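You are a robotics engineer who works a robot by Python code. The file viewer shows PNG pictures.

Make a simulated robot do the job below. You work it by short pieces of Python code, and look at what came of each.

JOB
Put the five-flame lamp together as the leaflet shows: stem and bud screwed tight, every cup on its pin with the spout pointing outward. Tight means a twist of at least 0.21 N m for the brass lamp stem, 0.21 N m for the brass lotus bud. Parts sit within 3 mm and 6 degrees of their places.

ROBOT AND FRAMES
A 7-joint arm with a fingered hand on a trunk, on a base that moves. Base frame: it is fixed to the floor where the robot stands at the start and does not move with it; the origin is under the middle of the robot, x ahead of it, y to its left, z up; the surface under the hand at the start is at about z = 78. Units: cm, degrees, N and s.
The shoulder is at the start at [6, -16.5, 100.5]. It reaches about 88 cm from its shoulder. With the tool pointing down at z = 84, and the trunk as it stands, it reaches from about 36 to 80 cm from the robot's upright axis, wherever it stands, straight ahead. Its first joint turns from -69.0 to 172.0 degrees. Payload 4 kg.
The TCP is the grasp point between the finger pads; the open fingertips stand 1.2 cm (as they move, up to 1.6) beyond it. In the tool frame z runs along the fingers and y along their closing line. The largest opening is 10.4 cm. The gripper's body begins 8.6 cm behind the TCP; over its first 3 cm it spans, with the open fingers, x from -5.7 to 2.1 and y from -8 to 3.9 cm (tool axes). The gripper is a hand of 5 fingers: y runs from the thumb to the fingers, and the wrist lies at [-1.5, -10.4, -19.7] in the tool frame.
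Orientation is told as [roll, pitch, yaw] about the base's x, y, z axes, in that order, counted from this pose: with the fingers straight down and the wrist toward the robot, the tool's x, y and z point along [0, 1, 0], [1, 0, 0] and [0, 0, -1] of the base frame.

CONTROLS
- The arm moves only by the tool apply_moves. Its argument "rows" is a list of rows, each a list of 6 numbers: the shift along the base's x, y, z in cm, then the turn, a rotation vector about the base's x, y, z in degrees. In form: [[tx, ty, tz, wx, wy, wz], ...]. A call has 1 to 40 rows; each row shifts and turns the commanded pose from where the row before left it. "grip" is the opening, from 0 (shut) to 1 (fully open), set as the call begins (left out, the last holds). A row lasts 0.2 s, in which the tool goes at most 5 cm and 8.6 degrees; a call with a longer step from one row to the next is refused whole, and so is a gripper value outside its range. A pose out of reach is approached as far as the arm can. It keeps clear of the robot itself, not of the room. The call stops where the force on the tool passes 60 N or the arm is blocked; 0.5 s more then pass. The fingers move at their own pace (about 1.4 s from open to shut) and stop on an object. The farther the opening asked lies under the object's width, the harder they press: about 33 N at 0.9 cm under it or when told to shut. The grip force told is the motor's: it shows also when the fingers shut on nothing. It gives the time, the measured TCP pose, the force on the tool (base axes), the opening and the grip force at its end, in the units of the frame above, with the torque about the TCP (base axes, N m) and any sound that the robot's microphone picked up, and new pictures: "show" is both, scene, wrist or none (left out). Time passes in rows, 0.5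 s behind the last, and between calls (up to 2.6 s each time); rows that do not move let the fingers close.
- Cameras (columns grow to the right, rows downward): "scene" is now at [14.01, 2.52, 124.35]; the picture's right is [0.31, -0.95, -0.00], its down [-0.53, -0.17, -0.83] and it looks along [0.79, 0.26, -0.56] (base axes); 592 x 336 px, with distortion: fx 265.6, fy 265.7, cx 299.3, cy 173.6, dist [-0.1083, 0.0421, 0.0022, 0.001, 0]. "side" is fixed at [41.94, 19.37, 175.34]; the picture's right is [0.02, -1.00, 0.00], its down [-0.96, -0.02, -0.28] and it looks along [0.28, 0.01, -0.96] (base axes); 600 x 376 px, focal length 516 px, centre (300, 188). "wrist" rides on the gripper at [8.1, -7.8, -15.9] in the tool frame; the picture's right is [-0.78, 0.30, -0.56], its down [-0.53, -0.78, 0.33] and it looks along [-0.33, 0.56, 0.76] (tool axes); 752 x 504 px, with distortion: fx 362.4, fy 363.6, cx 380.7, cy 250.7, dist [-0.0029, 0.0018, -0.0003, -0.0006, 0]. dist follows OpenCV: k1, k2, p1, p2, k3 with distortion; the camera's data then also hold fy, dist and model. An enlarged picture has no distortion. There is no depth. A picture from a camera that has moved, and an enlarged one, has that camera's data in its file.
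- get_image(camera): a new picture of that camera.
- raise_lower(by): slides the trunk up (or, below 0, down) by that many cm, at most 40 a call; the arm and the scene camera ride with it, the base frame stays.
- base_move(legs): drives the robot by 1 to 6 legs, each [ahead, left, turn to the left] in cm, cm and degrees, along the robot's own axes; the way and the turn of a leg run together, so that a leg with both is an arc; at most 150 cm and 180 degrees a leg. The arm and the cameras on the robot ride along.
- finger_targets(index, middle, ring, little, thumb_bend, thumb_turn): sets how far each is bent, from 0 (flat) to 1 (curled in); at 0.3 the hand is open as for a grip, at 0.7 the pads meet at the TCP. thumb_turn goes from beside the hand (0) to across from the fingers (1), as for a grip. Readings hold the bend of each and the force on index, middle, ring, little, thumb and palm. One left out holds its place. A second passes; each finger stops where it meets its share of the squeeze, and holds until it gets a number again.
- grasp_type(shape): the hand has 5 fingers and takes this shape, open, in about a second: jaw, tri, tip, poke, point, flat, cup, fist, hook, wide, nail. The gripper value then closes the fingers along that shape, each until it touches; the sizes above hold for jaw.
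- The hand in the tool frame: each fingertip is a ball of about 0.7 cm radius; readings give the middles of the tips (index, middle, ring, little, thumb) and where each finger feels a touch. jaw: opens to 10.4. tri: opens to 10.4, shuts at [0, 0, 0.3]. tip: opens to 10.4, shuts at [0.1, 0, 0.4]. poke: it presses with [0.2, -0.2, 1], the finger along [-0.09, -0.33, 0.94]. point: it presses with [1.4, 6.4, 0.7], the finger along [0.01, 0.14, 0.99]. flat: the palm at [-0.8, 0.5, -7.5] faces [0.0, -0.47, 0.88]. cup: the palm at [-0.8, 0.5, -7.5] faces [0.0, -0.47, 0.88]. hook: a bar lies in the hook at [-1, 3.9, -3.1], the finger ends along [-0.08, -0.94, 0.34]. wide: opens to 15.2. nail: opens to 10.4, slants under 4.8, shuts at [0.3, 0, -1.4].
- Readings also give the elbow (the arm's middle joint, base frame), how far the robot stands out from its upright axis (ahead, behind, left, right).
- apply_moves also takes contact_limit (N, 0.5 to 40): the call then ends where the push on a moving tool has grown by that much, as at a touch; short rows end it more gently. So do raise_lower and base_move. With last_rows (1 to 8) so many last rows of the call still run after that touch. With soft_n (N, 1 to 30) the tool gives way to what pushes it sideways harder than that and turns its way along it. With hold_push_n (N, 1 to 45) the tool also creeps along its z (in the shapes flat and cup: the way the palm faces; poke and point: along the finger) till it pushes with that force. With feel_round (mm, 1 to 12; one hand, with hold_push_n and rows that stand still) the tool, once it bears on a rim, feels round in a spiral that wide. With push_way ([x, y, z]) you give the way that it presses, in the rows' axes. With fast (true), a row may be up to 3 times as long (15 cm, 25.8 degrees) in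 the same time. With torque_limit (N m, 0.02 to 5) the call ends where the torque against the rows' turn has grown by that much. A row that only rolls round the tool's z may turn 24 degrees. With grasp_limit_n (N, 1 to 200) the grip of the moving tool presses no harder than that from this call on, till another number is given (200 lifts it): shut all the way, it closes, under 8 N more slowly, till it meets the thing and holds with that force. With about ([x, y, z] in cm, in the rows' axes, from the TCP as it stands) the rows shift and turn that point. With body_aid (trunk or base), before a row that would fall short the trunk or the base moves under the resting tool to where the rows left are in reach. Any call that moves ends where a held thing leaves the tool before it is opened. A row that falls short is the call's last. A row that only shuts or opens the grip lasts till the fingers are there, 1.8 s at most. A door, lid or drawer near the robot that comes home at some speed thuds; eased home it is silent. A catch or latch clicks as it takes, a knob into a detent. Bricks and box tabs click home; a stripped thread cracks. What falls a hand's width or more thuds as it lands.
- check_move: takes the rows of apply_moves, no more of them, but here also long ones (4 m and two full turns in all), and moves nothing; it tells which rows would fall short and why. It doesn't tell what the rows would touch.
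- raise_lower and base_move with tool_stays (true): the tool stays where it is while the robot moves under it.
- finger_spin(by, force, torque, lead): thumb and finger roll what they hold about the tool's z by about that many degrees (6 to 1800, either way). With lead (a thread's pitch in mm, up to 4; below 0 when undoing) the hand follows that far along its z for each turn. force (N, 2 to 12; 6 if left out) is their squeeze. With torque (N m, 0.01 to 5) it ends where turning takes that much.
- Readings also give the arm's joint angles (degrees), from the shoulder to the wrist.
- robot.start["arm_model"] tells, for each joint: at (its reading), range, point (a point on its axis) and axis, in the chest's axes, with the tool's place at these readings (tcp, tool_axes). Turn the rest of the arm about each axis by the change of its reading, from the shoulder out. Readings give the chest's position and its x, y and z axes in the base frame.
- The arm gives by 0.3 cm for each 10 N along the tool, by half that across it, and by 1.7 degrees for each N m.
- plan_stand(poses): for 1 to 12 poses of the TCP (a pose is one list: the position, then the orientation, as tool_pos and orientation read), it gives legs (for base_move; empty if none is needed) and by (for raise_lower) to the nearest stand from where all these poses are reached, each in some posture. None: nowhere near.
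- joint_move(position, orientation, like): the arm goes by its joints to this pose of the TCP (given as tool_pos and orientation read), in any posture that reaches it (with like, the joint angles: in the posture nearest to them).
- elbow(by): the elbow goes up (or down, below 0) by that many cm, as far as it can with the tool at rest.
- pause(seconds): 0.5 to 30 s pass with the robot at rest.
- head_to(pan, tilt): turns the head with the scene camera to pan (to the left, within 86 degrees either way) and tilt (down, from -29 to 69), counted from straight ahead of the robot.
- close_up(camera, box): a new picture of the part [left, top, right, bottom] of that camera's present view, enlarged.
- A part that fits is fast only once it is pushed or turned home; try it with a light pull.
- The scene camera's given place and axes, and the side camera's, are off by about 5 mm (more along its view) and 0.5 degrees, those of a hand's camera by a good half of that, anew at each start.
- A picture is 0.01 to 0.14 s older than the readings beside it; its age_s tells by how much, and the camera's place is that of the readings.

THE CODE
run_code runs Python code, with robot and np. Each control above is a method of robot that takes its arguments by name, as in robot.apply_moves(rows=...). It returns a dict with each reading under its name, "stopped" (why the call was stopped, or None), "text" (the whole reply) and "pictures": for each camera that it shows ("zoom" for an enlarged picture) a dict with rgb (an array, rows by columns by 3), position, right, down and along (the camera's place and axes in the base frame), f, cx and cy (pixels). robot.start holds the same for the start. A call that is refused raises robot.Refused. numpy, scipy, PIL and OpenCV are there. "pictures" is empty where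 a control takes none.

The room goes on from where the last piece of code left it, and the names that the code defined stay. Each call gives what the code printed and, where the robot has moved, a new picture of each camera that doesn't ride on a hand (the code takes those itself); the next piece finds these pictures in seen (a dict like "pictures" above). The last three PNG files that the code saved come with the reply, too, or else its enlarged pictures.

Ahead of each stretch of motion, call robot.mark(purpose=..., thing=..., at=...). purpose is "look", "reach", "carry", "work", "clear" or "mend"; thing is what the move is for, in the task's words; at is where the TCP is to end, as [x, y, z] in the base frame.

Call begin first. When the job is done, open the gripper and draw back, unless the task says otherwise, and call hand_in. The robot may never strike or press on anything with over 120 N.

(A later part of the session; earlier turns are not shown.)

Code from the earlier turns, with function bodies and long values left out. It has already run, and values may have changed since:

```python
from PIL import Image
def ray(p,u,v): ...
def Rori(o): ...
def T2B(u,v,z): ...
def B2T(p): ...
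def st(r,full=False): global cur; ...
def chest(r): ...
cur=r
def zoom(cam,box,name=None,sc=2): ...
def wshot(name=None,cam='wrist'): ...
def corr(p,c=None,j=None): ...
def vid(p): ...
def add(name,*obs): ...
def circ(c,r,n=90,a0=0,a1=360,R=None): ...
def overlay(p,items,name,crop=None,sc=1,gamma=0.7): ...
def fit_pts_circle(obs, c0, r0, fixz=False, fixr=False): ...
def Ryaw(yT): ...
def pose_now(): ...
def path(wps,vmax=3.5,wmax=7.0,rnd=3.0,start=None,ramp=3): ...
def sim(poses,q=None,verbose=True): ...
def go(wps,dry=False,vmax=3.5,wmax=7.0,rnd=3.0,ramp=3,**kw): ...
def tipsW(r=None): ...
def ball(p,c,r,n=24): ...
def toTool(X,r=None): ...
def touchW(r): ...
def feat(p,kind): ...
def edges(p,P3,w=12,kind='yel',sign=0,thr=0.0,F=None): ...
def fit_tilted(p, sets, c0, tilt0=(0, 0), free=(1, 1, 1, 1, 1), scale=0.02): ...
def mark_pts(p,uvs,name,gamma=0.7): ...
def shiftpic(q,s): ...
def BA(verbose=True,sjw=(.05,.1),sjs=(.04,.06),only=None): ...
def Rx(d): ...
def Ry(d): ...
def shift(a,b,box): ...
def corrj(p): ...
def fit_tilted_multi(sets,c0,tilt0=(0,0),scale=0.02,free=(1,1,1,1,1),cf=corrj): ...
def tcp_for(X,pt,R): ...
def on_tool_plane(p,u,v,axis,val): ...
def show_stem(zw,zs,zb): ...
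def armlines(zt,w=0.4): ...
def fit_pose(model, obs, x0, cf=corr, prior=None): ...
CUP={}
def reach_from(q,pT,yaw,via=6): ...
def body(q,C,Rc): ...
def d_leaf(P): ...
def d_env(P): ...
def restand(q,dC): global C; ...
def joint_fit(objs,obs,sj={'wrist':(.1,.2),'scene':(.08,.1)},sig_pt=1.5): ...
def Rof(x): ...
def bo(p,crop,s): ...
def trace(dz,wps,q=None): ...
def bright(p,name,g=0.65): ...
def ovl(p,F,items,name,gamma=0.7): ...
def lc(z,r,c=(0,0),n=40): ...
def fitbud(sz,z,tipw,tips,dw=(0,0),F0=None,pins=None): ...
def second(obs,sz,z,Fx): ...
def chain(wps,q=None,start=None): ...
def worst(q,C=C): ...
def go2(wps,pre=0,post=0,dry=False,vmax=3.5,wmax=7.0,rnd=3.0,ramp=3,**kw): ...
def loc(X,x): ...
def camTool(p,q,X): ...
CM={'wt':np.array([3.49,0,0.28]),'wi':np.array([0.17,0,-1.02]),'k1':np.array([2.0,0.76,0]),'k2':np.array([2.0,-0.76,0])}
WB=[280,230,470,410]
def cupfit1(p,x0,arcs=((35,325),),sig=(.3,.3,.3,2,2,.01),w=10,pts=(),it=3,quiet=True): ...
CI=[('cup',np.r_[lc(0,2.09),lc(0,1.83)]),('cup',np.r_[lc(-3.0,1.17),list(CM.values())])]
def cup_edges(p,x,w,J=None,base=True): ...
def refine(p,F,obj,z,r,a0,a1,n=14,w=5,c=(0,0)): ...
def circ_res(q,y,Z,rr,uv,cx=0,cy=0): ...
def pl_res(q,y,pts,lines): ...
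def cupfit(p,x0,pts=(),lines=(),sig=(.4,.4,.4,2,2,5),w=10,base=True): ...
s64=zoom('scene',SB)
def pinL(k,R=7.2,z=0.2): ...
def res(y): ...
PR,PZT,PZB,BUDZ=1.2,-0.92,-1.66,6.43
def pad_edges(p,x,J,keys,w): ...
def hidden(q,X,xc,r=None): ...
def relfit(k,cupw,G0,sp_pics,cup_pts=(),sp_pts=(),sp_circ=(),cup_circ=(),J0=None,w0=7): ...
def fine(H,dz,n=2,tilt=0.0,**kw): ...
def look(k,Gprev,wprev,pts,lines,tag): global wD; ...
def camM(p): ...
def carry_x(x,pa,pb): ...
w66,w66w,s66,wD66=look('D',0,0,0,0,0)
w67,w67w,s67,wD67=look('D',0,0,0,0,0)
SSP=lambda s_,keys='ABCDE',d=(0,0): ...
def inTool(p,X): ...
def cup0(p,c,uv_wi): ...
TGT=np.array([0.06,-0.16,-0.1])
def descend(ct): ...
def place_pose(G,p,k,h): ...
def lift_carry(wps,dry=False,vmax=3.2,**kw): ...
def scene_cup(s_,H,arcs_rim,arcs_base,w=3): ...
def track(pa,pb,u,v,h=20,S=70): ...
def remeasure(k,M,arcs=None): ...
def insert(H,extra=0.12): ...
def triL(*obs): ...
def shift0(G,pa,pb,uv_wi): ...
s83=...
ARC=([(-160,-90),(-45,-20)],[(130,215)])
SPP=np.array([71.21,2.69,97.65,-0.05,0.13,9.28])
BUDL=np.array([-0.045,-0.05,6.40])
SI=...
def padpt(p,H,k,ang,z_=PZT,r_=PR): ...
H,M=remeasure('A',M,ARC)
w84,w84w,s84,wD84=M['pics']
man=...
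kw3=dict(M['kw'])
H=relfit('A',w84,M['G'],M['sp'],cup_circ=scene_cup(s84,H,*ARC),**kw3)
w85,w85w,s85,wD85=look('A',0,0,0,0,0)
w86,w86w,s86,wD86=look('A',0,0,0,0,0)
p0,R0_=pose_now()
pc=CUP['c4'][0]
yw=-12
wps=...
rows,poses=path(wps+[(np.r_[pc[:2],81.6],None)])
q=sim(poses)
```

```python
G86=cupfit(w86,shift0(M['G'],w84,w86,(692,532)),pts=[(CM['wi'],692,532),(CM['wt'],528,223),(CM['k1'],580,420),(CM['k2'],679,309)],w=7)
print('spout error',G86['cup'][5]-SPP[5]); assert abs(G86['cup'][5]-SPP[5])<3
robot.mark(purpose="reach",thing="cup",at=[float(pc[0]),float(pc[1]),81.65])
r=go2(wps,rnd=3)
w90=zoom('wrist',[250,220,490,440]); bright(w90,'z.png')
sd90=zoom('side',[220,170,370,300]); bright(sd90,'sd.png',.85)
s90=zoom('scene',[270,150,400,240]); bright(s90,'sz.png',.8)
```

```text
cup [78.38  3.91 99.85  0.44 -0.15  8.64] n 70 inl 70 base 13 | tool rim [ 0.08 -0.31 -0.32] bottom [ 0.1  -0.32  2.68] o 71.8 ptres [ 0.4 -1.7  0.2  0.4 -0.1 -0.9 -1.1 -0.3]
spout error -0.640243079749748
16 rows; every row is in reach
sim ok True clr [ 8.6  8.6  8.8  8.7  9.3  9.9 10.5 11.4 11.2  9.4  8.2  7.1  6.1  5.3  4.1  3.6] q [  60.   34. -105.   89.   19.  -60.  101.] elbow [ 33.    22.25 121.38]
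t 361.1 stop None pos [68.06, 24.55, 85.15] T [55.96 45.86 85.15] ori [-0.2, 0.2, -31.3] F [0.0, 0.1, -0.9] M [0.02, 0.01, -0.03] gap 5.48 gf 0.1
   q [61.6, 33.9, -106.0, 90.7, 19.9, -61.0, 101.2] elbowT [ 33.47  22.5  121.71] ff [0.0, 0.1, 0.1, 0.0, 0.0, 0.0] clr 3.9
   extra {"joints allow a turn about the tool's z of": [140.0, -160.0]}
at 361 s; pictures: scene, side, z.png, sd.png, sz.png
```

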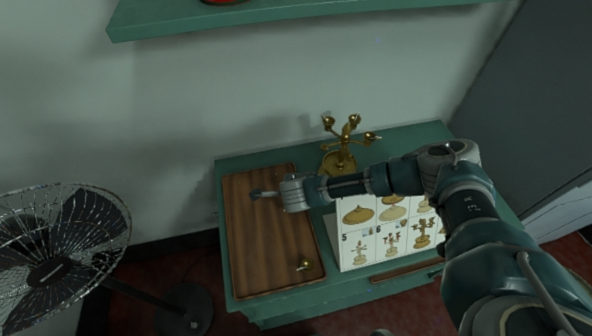

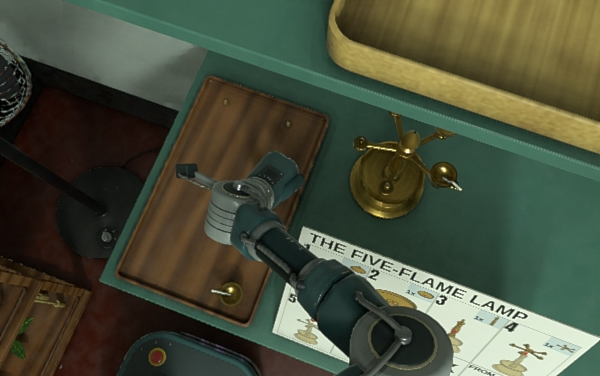

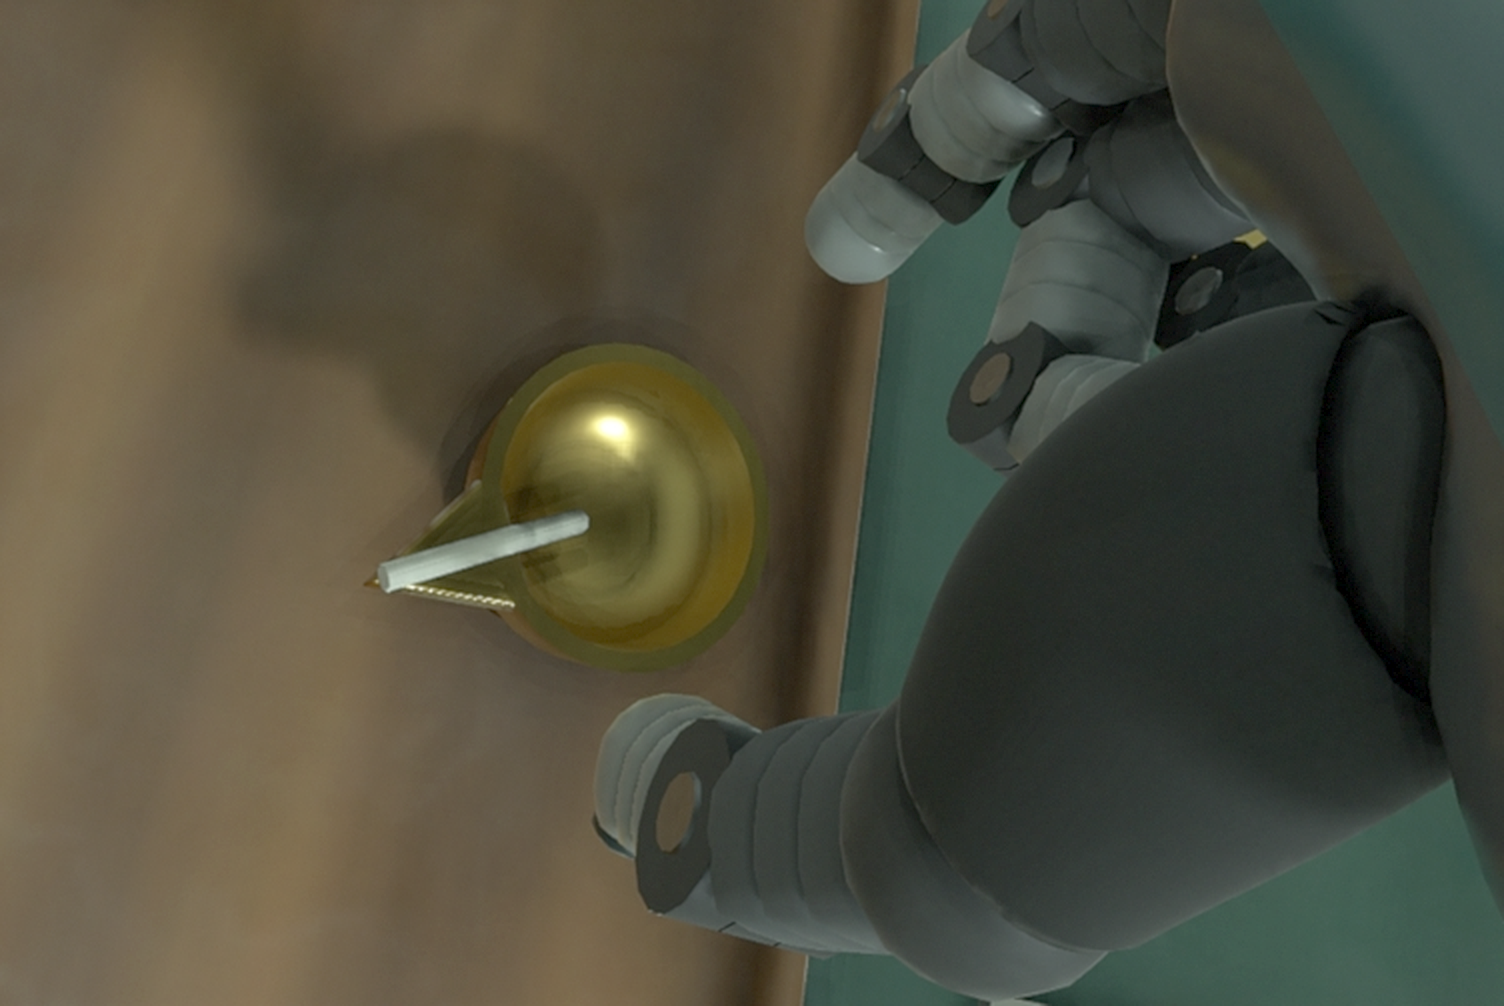

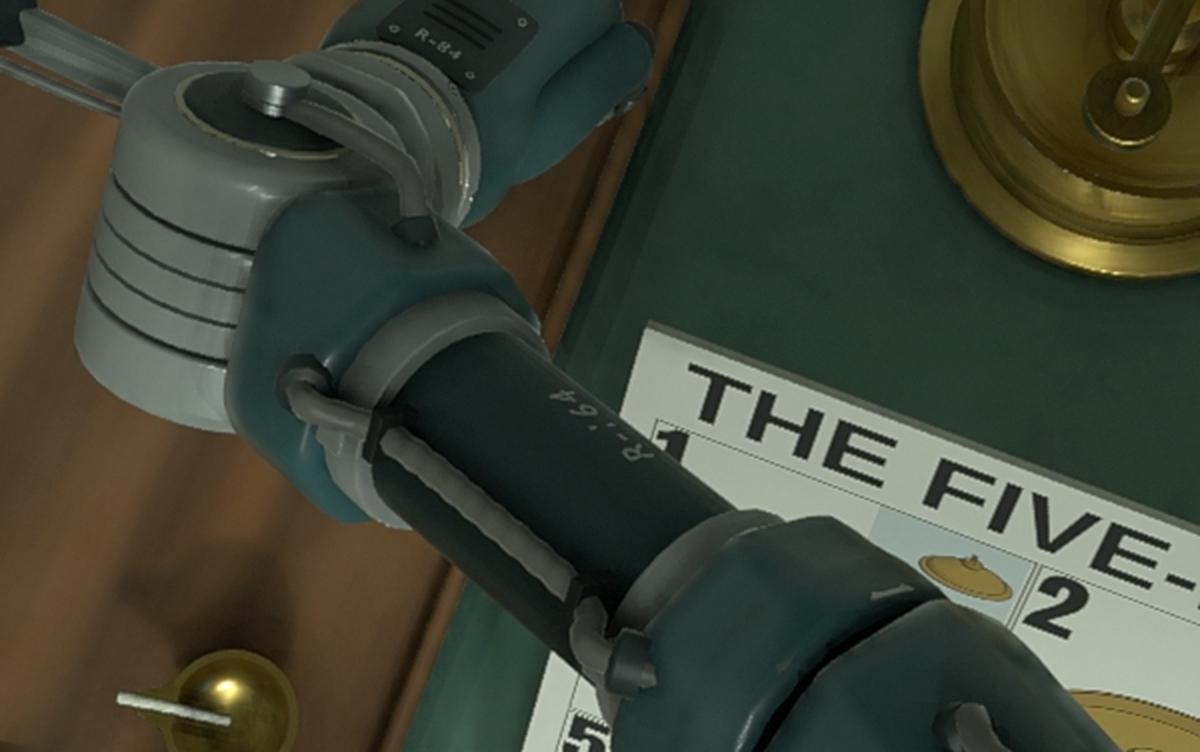

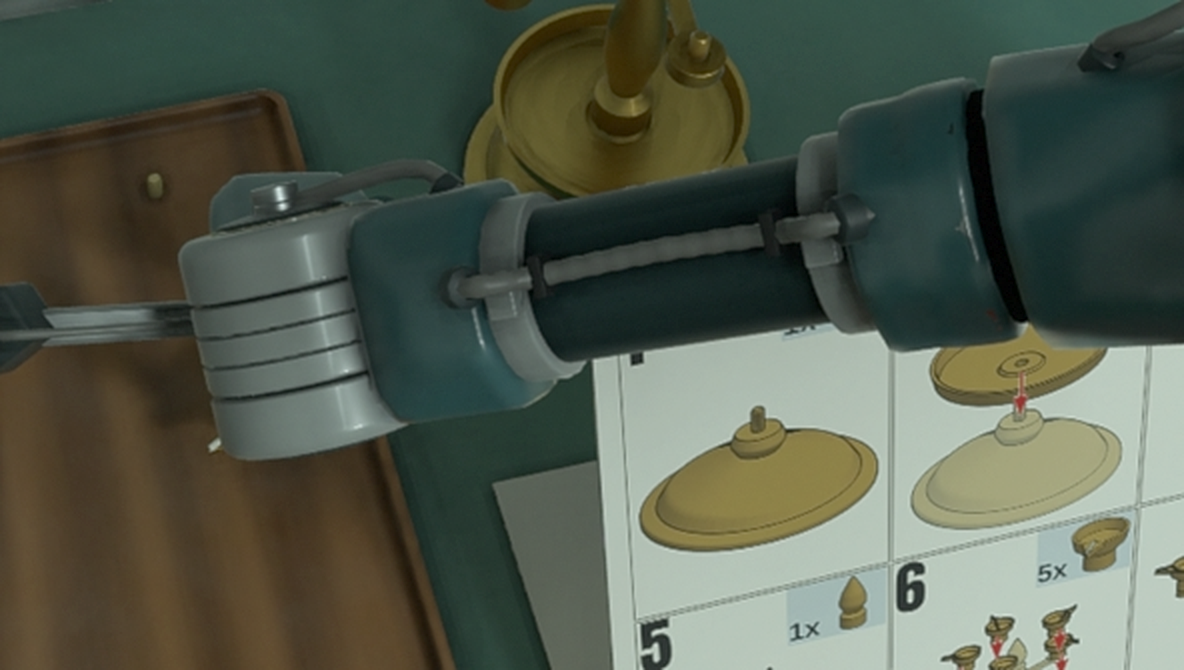

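```python
G90=cupfit(w90,cup0(w90,'c4',(585,520)),pts=[(CM['wi'],585,520),(CM['wt'],383,577),(CM['k1'],514,603),(CM['k2'],481,484)],sig=(.4,.4,.2,.4,.4,3),w=8,base=False); ct=inTool(w90,G90['cup'][:3]); print(ct)
assert len(G90['E'])>40
r=descend(ct)
w91=zoom('wrist',WB); bright(w91,'z.png')
```

```text
cup [ 68.07  24.71  81.73  -0.08   0.06 100.54] n 56 inl 55 base 0 | tool rim [ 0.16 -0.07  3.42] bottom [ 0.16 -0.06  6.42] o 131.8 ptres [-2.  -0.1  1.5 -0.1 -0.1  1.2 -0.1 -0.8]
[0.2  0.04 3.45]
d [ 0.22  0.01 -3.55]
4 rows; every row is in reach
sim ok True clr [3.4 3.  2.8 2.6] q [  58.   31. -107.   84.   18.  -57.  102.] elbow [ 33.11  23.61 119.75]
t 362.9 stop None pos [68.28, 24.71, 81.49] T [56.12 46.09 81.49] ori [-0.2, 0.3, -31.3] F [0.4, 1.0, -0.4] M [0.01, 0.03, 0.0] gap 5.48 gf 0.0
   q [58.0, 30.9, -106.5, 83.7, 17.2, -57.2, 102.7] elbowT [ 32.72  23.9  119.64] ff [0.0, 0.1, 0.1, 0.0, 0.1, 0.0] clr 3.0
   extra {"joints allow a turn about the tool's z of": [120.0, -140.0]}
at 363 s; pictures: scene, side, z.png
```

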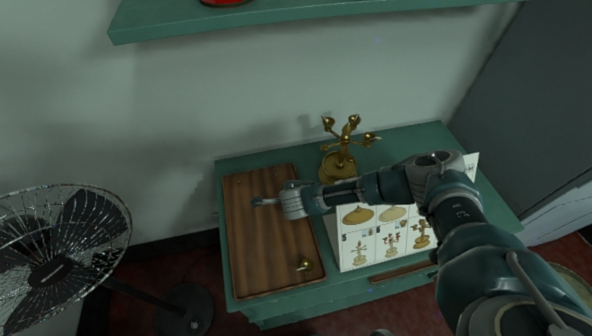

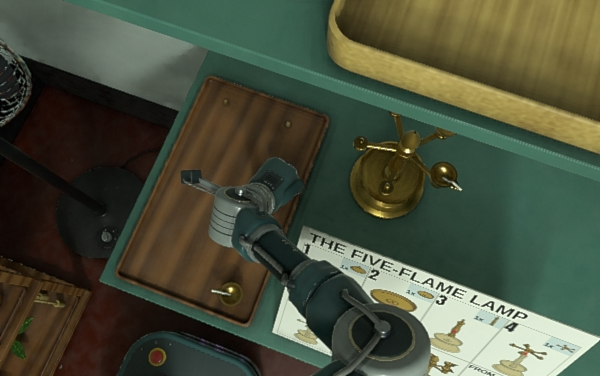

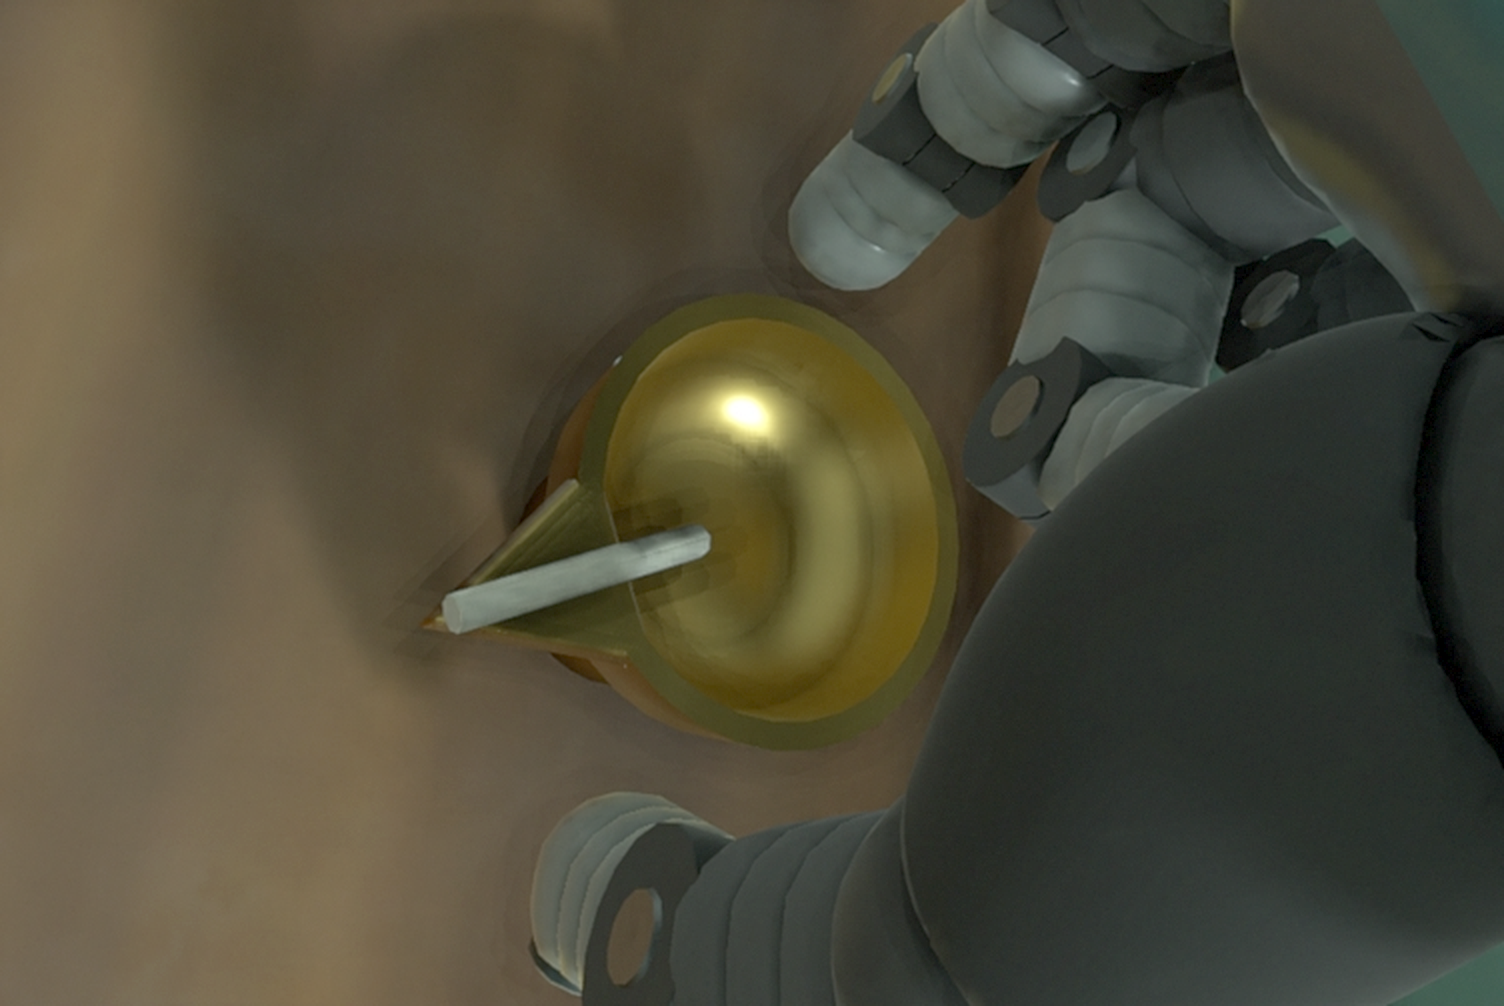

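```python
G91=cupfit(w91,cup0(w91,'c4',(705,540)),pts=[(CM['wi'],705,540),(CM['wt'],452,614),(CM['k1'],627,654),(CM['k2'],577,482)],sig=(.4,.4,.2,.4,.4,3),w=8,base=False); ct=inTool(w91,G91['cup'][:3]); print(ct)
assert np.abs(ct-TGT).max()<0.2
r=st(robot.apply_moves(rows=[[0.]*6]*4,grip=0.0,grasp_limit_n=6.5))
print(r['fingertips'])
w92=zoom('wrist',WB); bright(w92,'z.png')
```

```text
cup [ 68.    24.76  81.78  -0.17   0.01 100.59] n 57 inl 57 base 0 | tool rim [-0.1  -0.27 -0.29] bottom [-0.1  -0.25  2.71] o 131.9 ptres [-2.6 -0.4  2.5 -0.6 -0.1  0.7  0.1  0.3]
[-0.02 -0.04 -0.09]
t 364.9 stop None pos [68.26, 24.7, 81.49] T [56.1  46.07 81.49] ori [-0.2, 0.2, -31.3] F [-0.7, 0.3, -0.7] M [-0.01, -0.01, 0.04] gap 3.5 gf 6.7
   q [58.0, 30.9, -106.5, 83.7, 17.1, -57.2, 102.7] elbowT [ 32.72  23.9  119.64] ff [5.4, 0.0, 0.0, 0.1, 5.6, 0.1] clr 3.0
   extra {'mean force': [0.04, -0.07, 0.22], 'touch': [[-0.08, 1.86, 0.36], None, None, None, [0.09, -2.11, 0.21]], "joints allow a turn about the tool's z of": [120.0, -140.0]}
[[-0.04, 2.38, 0.41], [-0.9, -0.31, -5.53], [-2.52, -0.65, -6.22], [-3.64, -0.72, -6.78], [0.08, -2.75, 0.28]]
at 365 s; pictures: scene, side, z.png
```

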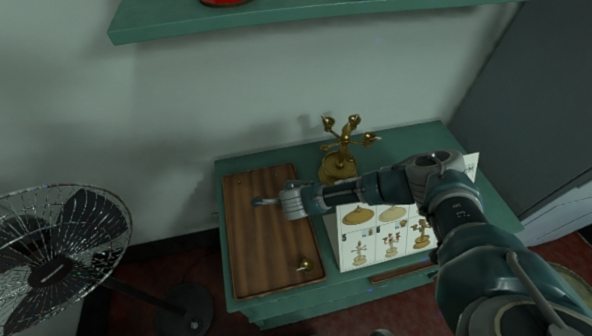

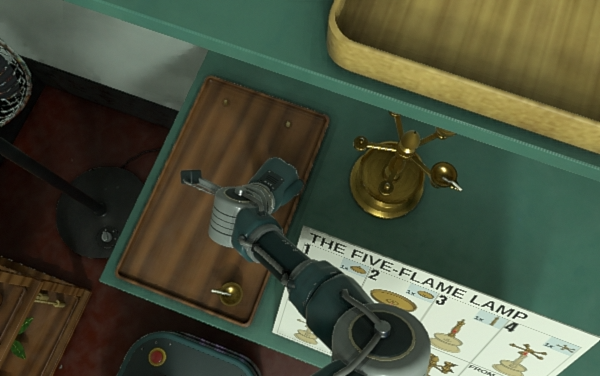

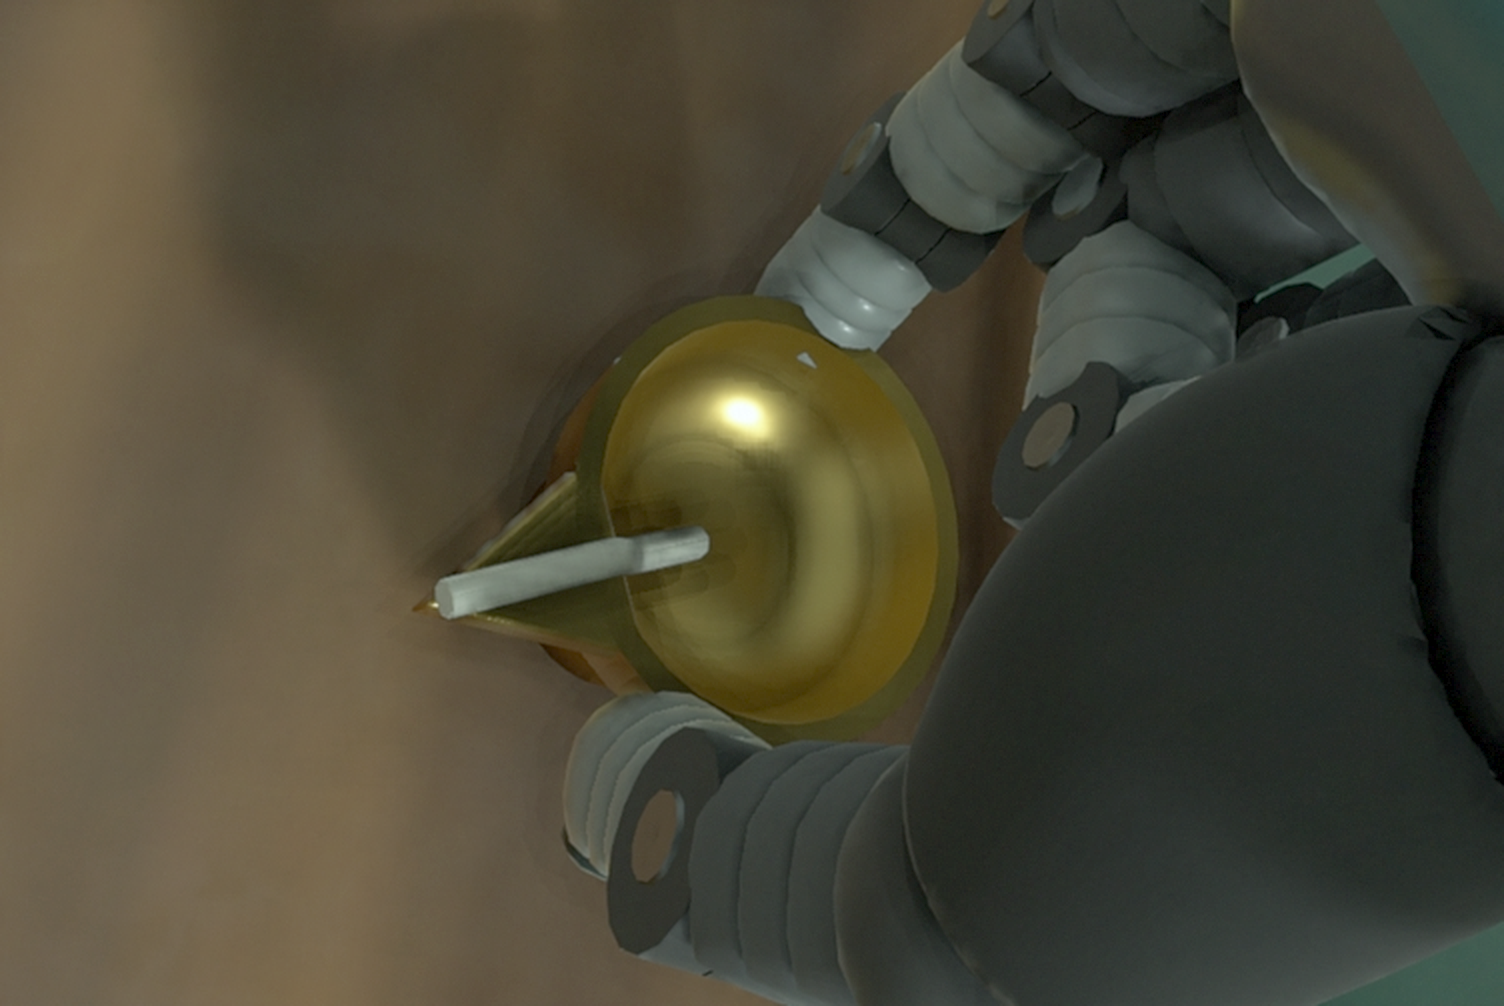

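```python
def triT(*obs):
    A=np.zeros((3,3));b=np.zeros(3);Rs=[]
    for p,u,v in obs:
        o,d=ray(corr(p),u,v); Rt=Rori(p['_to']); o=(o-p['_tp'])@Rt; d=d@Rt; Mx=np.eye(3)-np.outer(d,d); A+=Mx; b+=Mx@o; Rs.append((o,Mx))
    X=np.linalg.solve(A,b); return X,[round(float(np.linalg.norm(Mx@(X-o))),2) for o,Mx in Rs]
print('little PIP closed',triT((s66,1096,322),(s85,567,118),(s64,1107,279),(s83,579,66)))
print('little DIP closed',triT((s66,1035,321),(s85,513,120),(s64,1051,275),(s83,522,66)))
print('little PIP open',triT((s67,1107,319),(s86,583,114),(sd90,626,100)),triT((s67,1107,319),(s86,583,114)))
G92=cupfit(w92,shift0(G91,w91,w92,(704,541)),pts=[(CM['wi'],704,541),(CM['wt'],445,598),(CM['k1'],622,648),(CM['k2'],575,474)],sig=(.4,.4,.2,.6,.6,3),w=7,base=False); print(inTool(w92,G92['cup'][:3]))
pt,Rt_,yw=place_pose(G92,w92,'C',0.8); print(pt,yw)
print('bud tip in tool at seat',(SPP[:3]+Rof(SPP)@BUDL-(pt-[0,0,1.95]))@Rt_)
p0,R0_=pose_now()
wps=[(p0+[0.1,0.3,7],None),(T2B(58,48,97),None),(T2B(60,42,107),Ryaw(8)),(np.r_[pt[:2],107],Rt_),(pt,Rt_)]
lift_carry(wps,dry=True)
```

```text
little PIP closed (array([-4.7 ,  2.17, -3.25]), [0.22, 0.09, 0.13, 0.1])
little DIP closed (array([-3.93,  0.08, -4.44]), [0.15, 0.06, 0.09, 0.09])
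little PIP open (array([-5.2 ,  1.27, -4.58]), [0.17, 0.08, 0.21]) (array([-5.75, -0.33, -6.03]), [0.08, 0.08])
cup [67.97 24.77 81.77 -0.45  0.47 98.43] n 56 inl 56 base 0 | tool rim [-0.09 -0.28 -0.28] bottom [-0.11 -0.28  2.72] o 129.7 ptres [-2.4 -0.4  3.  -0.2 -0.7  0.3  0.5  0.4]
[-0.02 -0.07 -0.08]
[ 64.79   6.   101.56] 43.0130053060775
bud tip in tool at seat [-5.64  4.53 -4.44]
21 rows; every row is in reach
sim ok True clr [ 3.2  3.6  4.7  6.2  7.2  8.1  8.7  9.   9.8 11.  10.  10.   9.9  9.8  9.9 10.8  9.9  9.1  8.7] q [  80.   64. -102.   85.  109.  -35.  -35.] elbow [ 24.1    9.79 133.05]
[[56.1, 46.1, 83.3], [56.1, 46.2, 84.8], [56.2, 46.3, 87.1], [56.5, 46.7, 90.0], [57.1, 47.2, 92.9], [57.7, 47.5, 95.8], [58.3, 47.0, 98.5], [58.8, 45.6, 101.0], [59.3, 44.1, 103.6], [59.7, 42.4, 105.8], [59.9, 40.2, 106.9], [59.7, 37.5, 107.0], [59.5, 34.7, 107.0], [59.4, 31.9, 107.0], [59.2, 29.3, 106.9], [59.1, 27.7, 105.6], [59.1, 27.3, 103.8], [59.1, 27.3, 102.3], [59.1, 27.3, 101.6]]
at 365 s; pictures: scene, side
```

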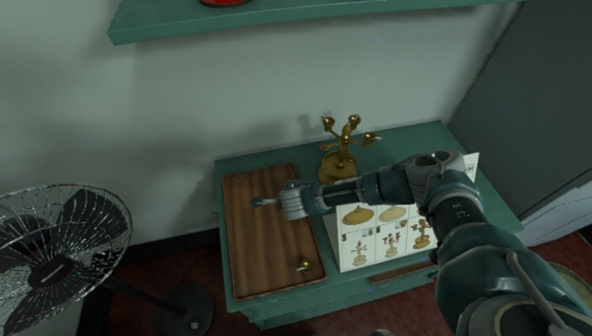

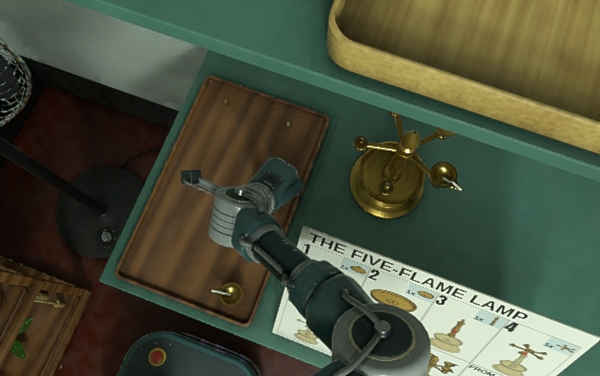

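```python
robot.mark(purpose="carry",thing="cup",at=[float(pt[0]),float(pt[1]),99.6])
r=st(robot.apply_moves(rows=[[0.]*6])); assert r['finger forces'][0]>5.3
r=lift_carry(wps); print(r['fingertips'])
WW=[230,150,620,450]; SB=[315,105,385,165]
w93,w93w,s93,wD93=look('C',0,0,0,0,0)
bright(w93,'z.png'); bright(s93,'sz.png',.75); bright(w93w,'z2.png')
```

```text
t 365.4 stop None pos [68.27, 24.71, 81.5] T [56.11 46.08 81.5 ] ori [-0.2, 0.2, -31.3] F [0.4, -0.7, 0.4] M [0.03, 0.04, -0.04] gap 3.5 gf 6.5
   q [58.0, 30.9, -106.5, 83.7, 17.1, -57.2, 102.7] elbowT [ 32.72  23.9  119.64] ff [5.4, 0.0, 0.1, 0.1, 5.6, 0.0] clr 3.0
   extra {'mean force': [-0.08, 0.1, -0.03], 'touch': [[-0.03, 2.02, 0.22], None, None, None, [0.08, -2.09, 0.29]], "joints allow a turn about the tool's z of": [120.0, -140.0]}
21 rows; every row is in reach
sim ok True clr [ 3.2  3.6  4.7  6.2  7.2  8.1  8.7  9.   9.8 11.  10.  10.   9.9  9.8  9.9 10.8  9.9  9.1  8.7] q [  80.   64. -102.   85.  109.  -35.  -35.] elbow [ 24.1    9.79 133.05]
t 370.1 stop None pos [64.71, 5.91, 101.63] T [ 59.03  27.17 101.63] ori [0.1, 0.0, 23.0] F [-0.3, 0.1, -1.3] M [0.0, -0.01, 0.03] gap 3.52 gf 6.4
   q [78.7, 64.7, -99.7, 86.2, 106.3, -36.2, -32.6] elbowT [ 23.82   9.63 132.65] ff [5.4, 0.0, 0.1, 0.0, 5.4, 0.0] clr 8.7
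   extra {'touch': [[-0.07, 1.86, 0.37], None, None, None, [0.08, -2.08, 0.22]], "joints allow a turn about the tool's z of": [10.0, -130.0]}
[[-0.04, 2.38, 0.41], [-0.89, -0.24, -5.81], [-2.49, -0.55, -6.62], [-3.76, -0.49, -7.07], [0.04, -2.53, 0.23]]
at 370 s; pictures: scene, side, z.png, sz.png, z2.png
```

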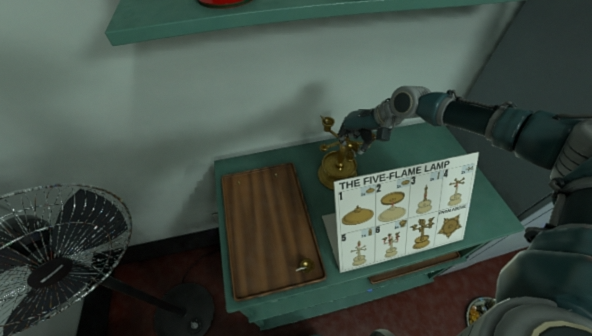

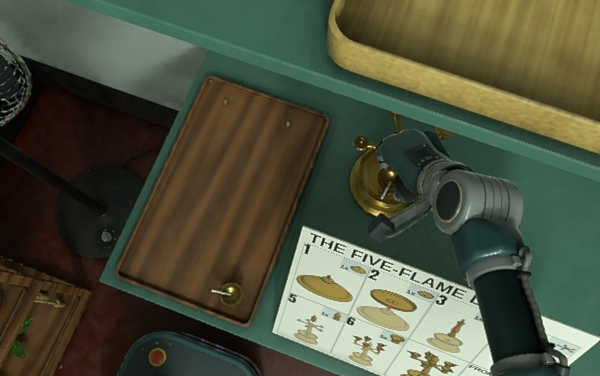

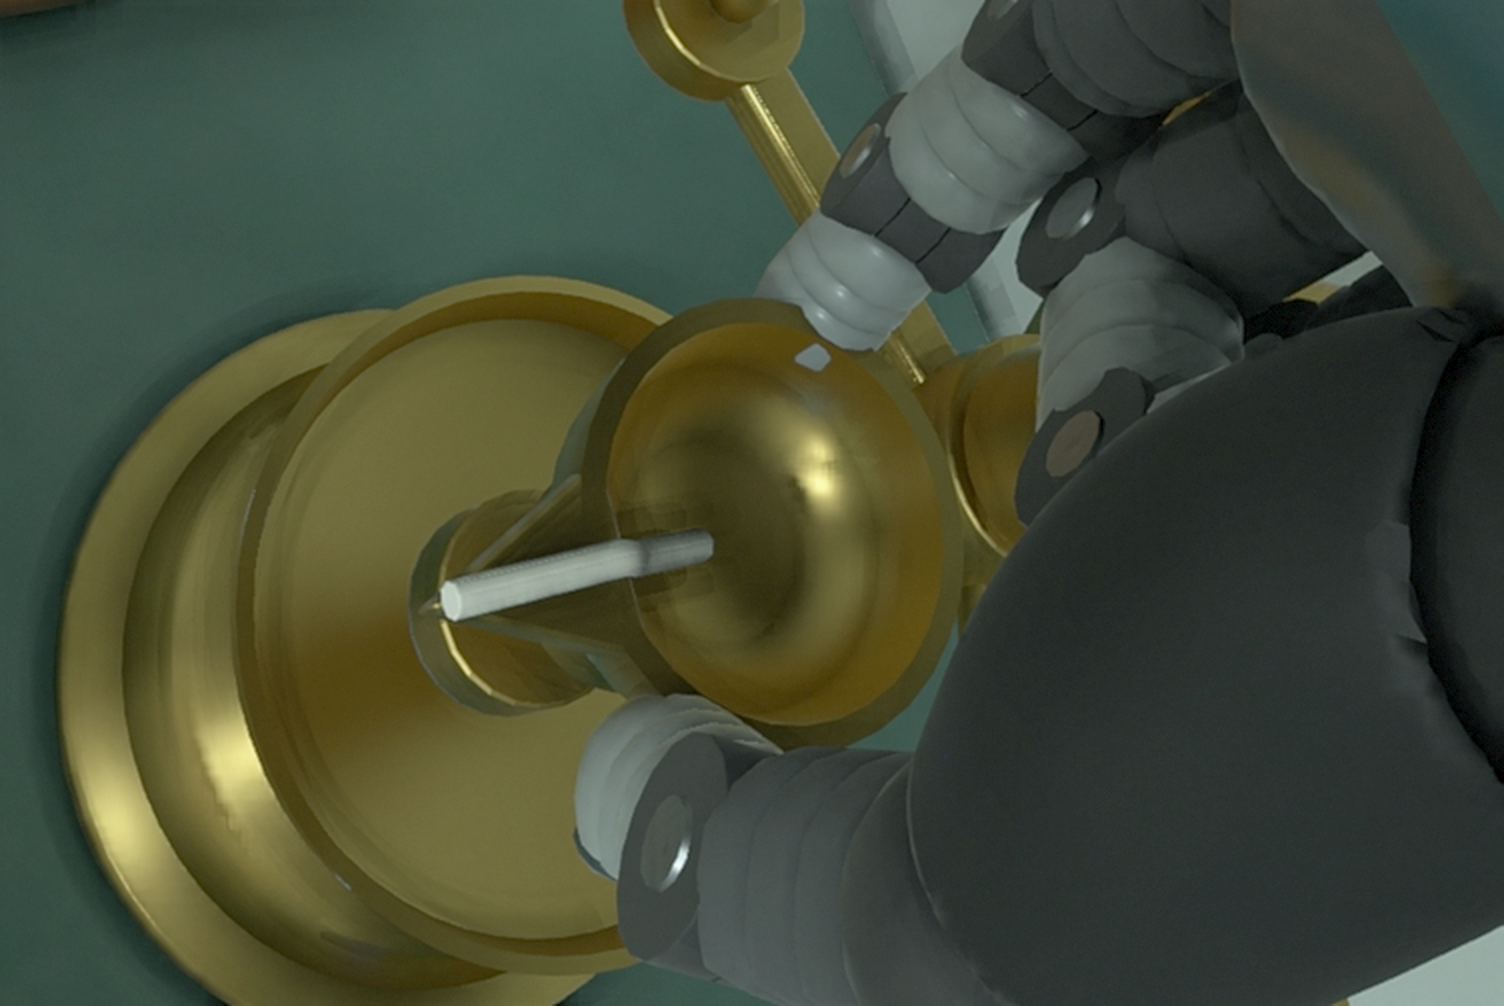

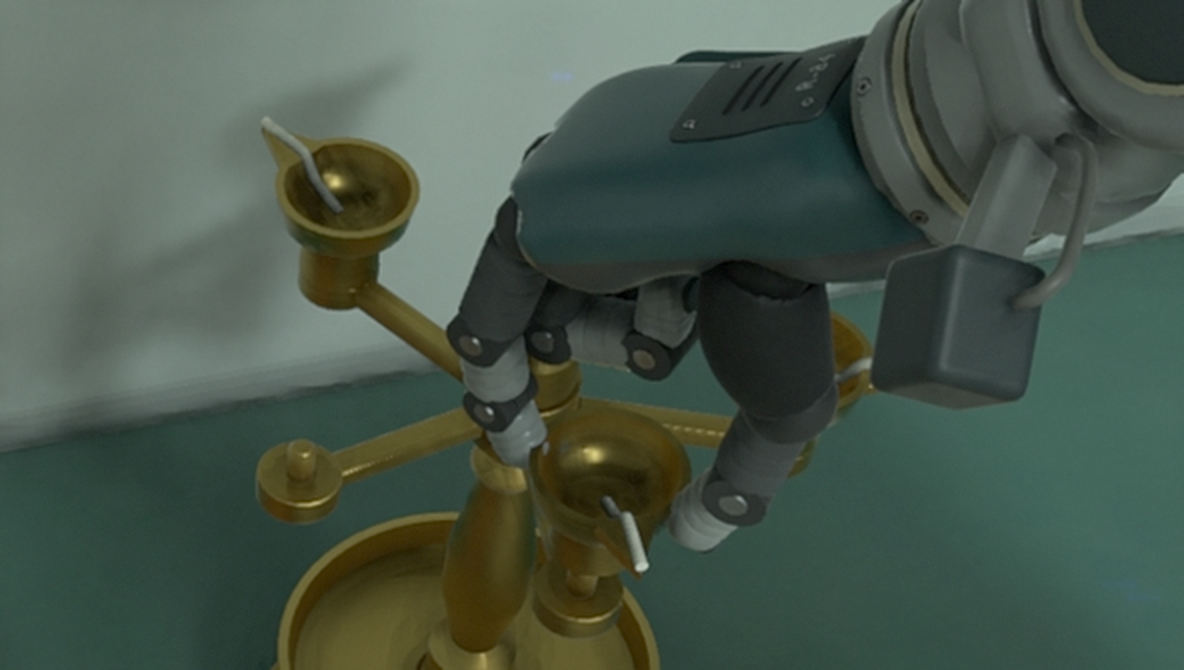

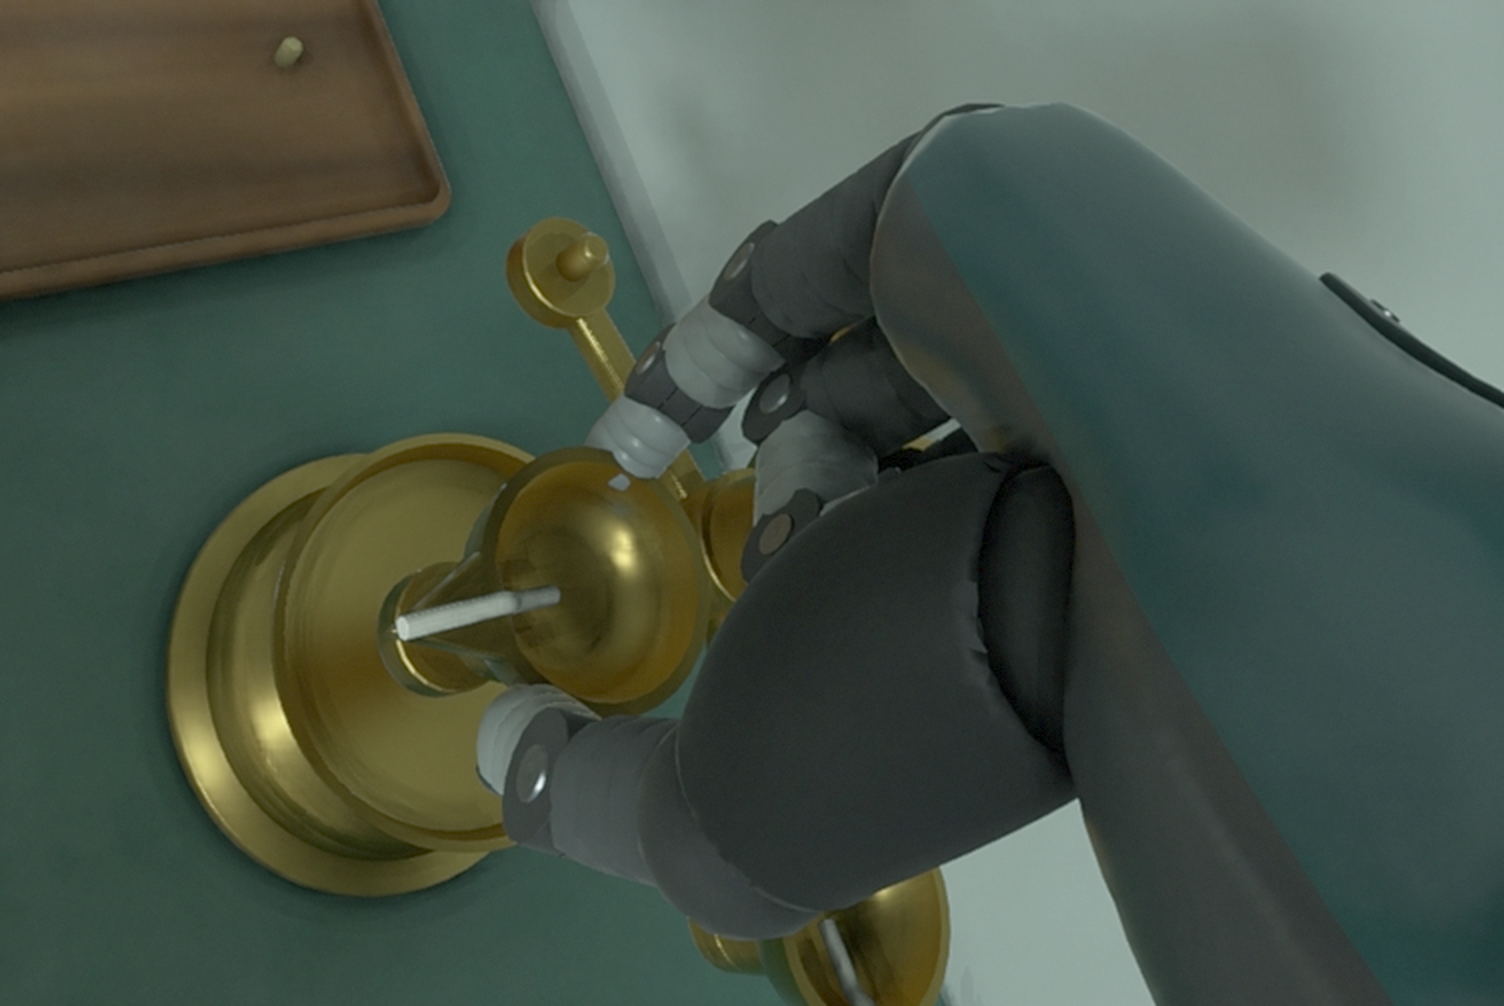

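```python
G93=cupfit(w93,shift0(G92,w92,w93,(709,544)),pts=[(CM['wi'],709,544),(CM['wt'],451,600),(CM['k1'],626,649),(CM['k2'],580,477)],w=7,base=False); print(inTool(w93,G93['cup'][:3]))
print('mid PIP',triT((w93,1072,208),(s93,547,342)),'mid DIP',triT((w93,1074,445),(s93,645,356)))
Ct_=[(540,490),(500,496),(468,517),(445,555),(447,650),(470,685),(500,703),(545,708),(585,693)]; Cb_=[(435,535),(412,580),(410,625),(428,672),(460,703),(505,716)]
kw=dict(cup_pts=[(s93,CM['wt'],642,567),(s93,CM['wi'],608,502)],sp_pts=[(w93w,pinL('B'),594,248),(s93,pinL('B'),301,447)],w0=6)
sp=[(wD93,'C'),(w93,'BC'),(w93w,'B'),(s93,'ABC')]
H=relfit('C',w93,G93,sp,sp_circ=[(w93,PZT,PR,Ct_,'C'),(w93,PZB,PR,Cb_,'C')],cup_circ=[(s93,-3,1.17,[(545,560),(570,577),(600,576)])],**kw)
ARC=([(-130,-60)],[(70,160)])
H=relfit('C',w93,G93,sp,sp_circ=[(w93,PZT,PR,Ct_,'C'),(w93,PZB,PR,Cb_,'C')],cup_circ=scene_cup(s93,H,*ARC),**kw); print(H['J'])
ovl(s93,H,CI+SI,'sz.png'); ovl(w93,H,CI+SI,'z2.png'); ovl(wD93,H,CI+SI,'z.png')
Image.open('sz.png').crop((470,370,730,670)).resize((1040,1200),Image.LANCZOS).save('sz.png')
```

```text
cup [ 64.72   5.95 101.78  -0.79  -0.27 152.68] n 56 inl 56 base 0 | tool rim [ 0.04  0.02 -0.15] bottom [-0.01  0.02  2.85] o 129.7 ptres [-2.2 -0.4  2.2 -0.4 -0.4  0.8  0.3  0.1]
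[-0.06 -0.03 -0.07]
mid PIP (array([ 0.1 ,  2.25, -3.49]), [0.0, 0.0]) mid DIP (array([ 0.11, -0.3 , -4.41]), [0.03, 0.03])
res [(56, 0.5), (8, 0.5), (2, 1.9), (2, 3.3), (2, 1.4), (2, 1.4), (3, 9.6), (9, 1.6), (6, 0.6), (17, 0.4), (32, 0.4), (31, 0.7), (71, 0.5), (96, 0.1)]
sp [71.21  2.68 97.66  0.03  0.1   9.31] cup [ 64.71   5.93 101.68  -0.82  -0.29 152.63]
bottom - pin top [-0.05 -0.03  0.81] +- [0.04 0.03 0.06] tilt [-0.86 -0.39] yaw err -0.7
res [(56, 0.5), (8, 0.5), (2, 2.0), (2, 3.3), (2, 1.4), (2, 1.4), (7, 0.3), (6, 1.0), (9, 1.7), (6, 0.5), (16, 0.5), (32, 0.3), (31, 0.7), (74, 0.5), (96, 0.1)]
sp [71.21  2.68 97.66  0.03  0.09  9.31] cup [ 64.7    5.94 101.71  -0.73  -0.23 152.6 ]
bottom - pin top [-0.06 -0.02  0.84] +- [0.03 0.03 0.04] tilt [-0.76 -0.32] yaw err -0.7
[-0.05 -0.02  0.09 -0.22  0.01 -0.06 -0.07  0.02 -0.02 -0.03  0.01 -0.02]
at 370 s; pictures: z2.png, z.png, sz.png
```

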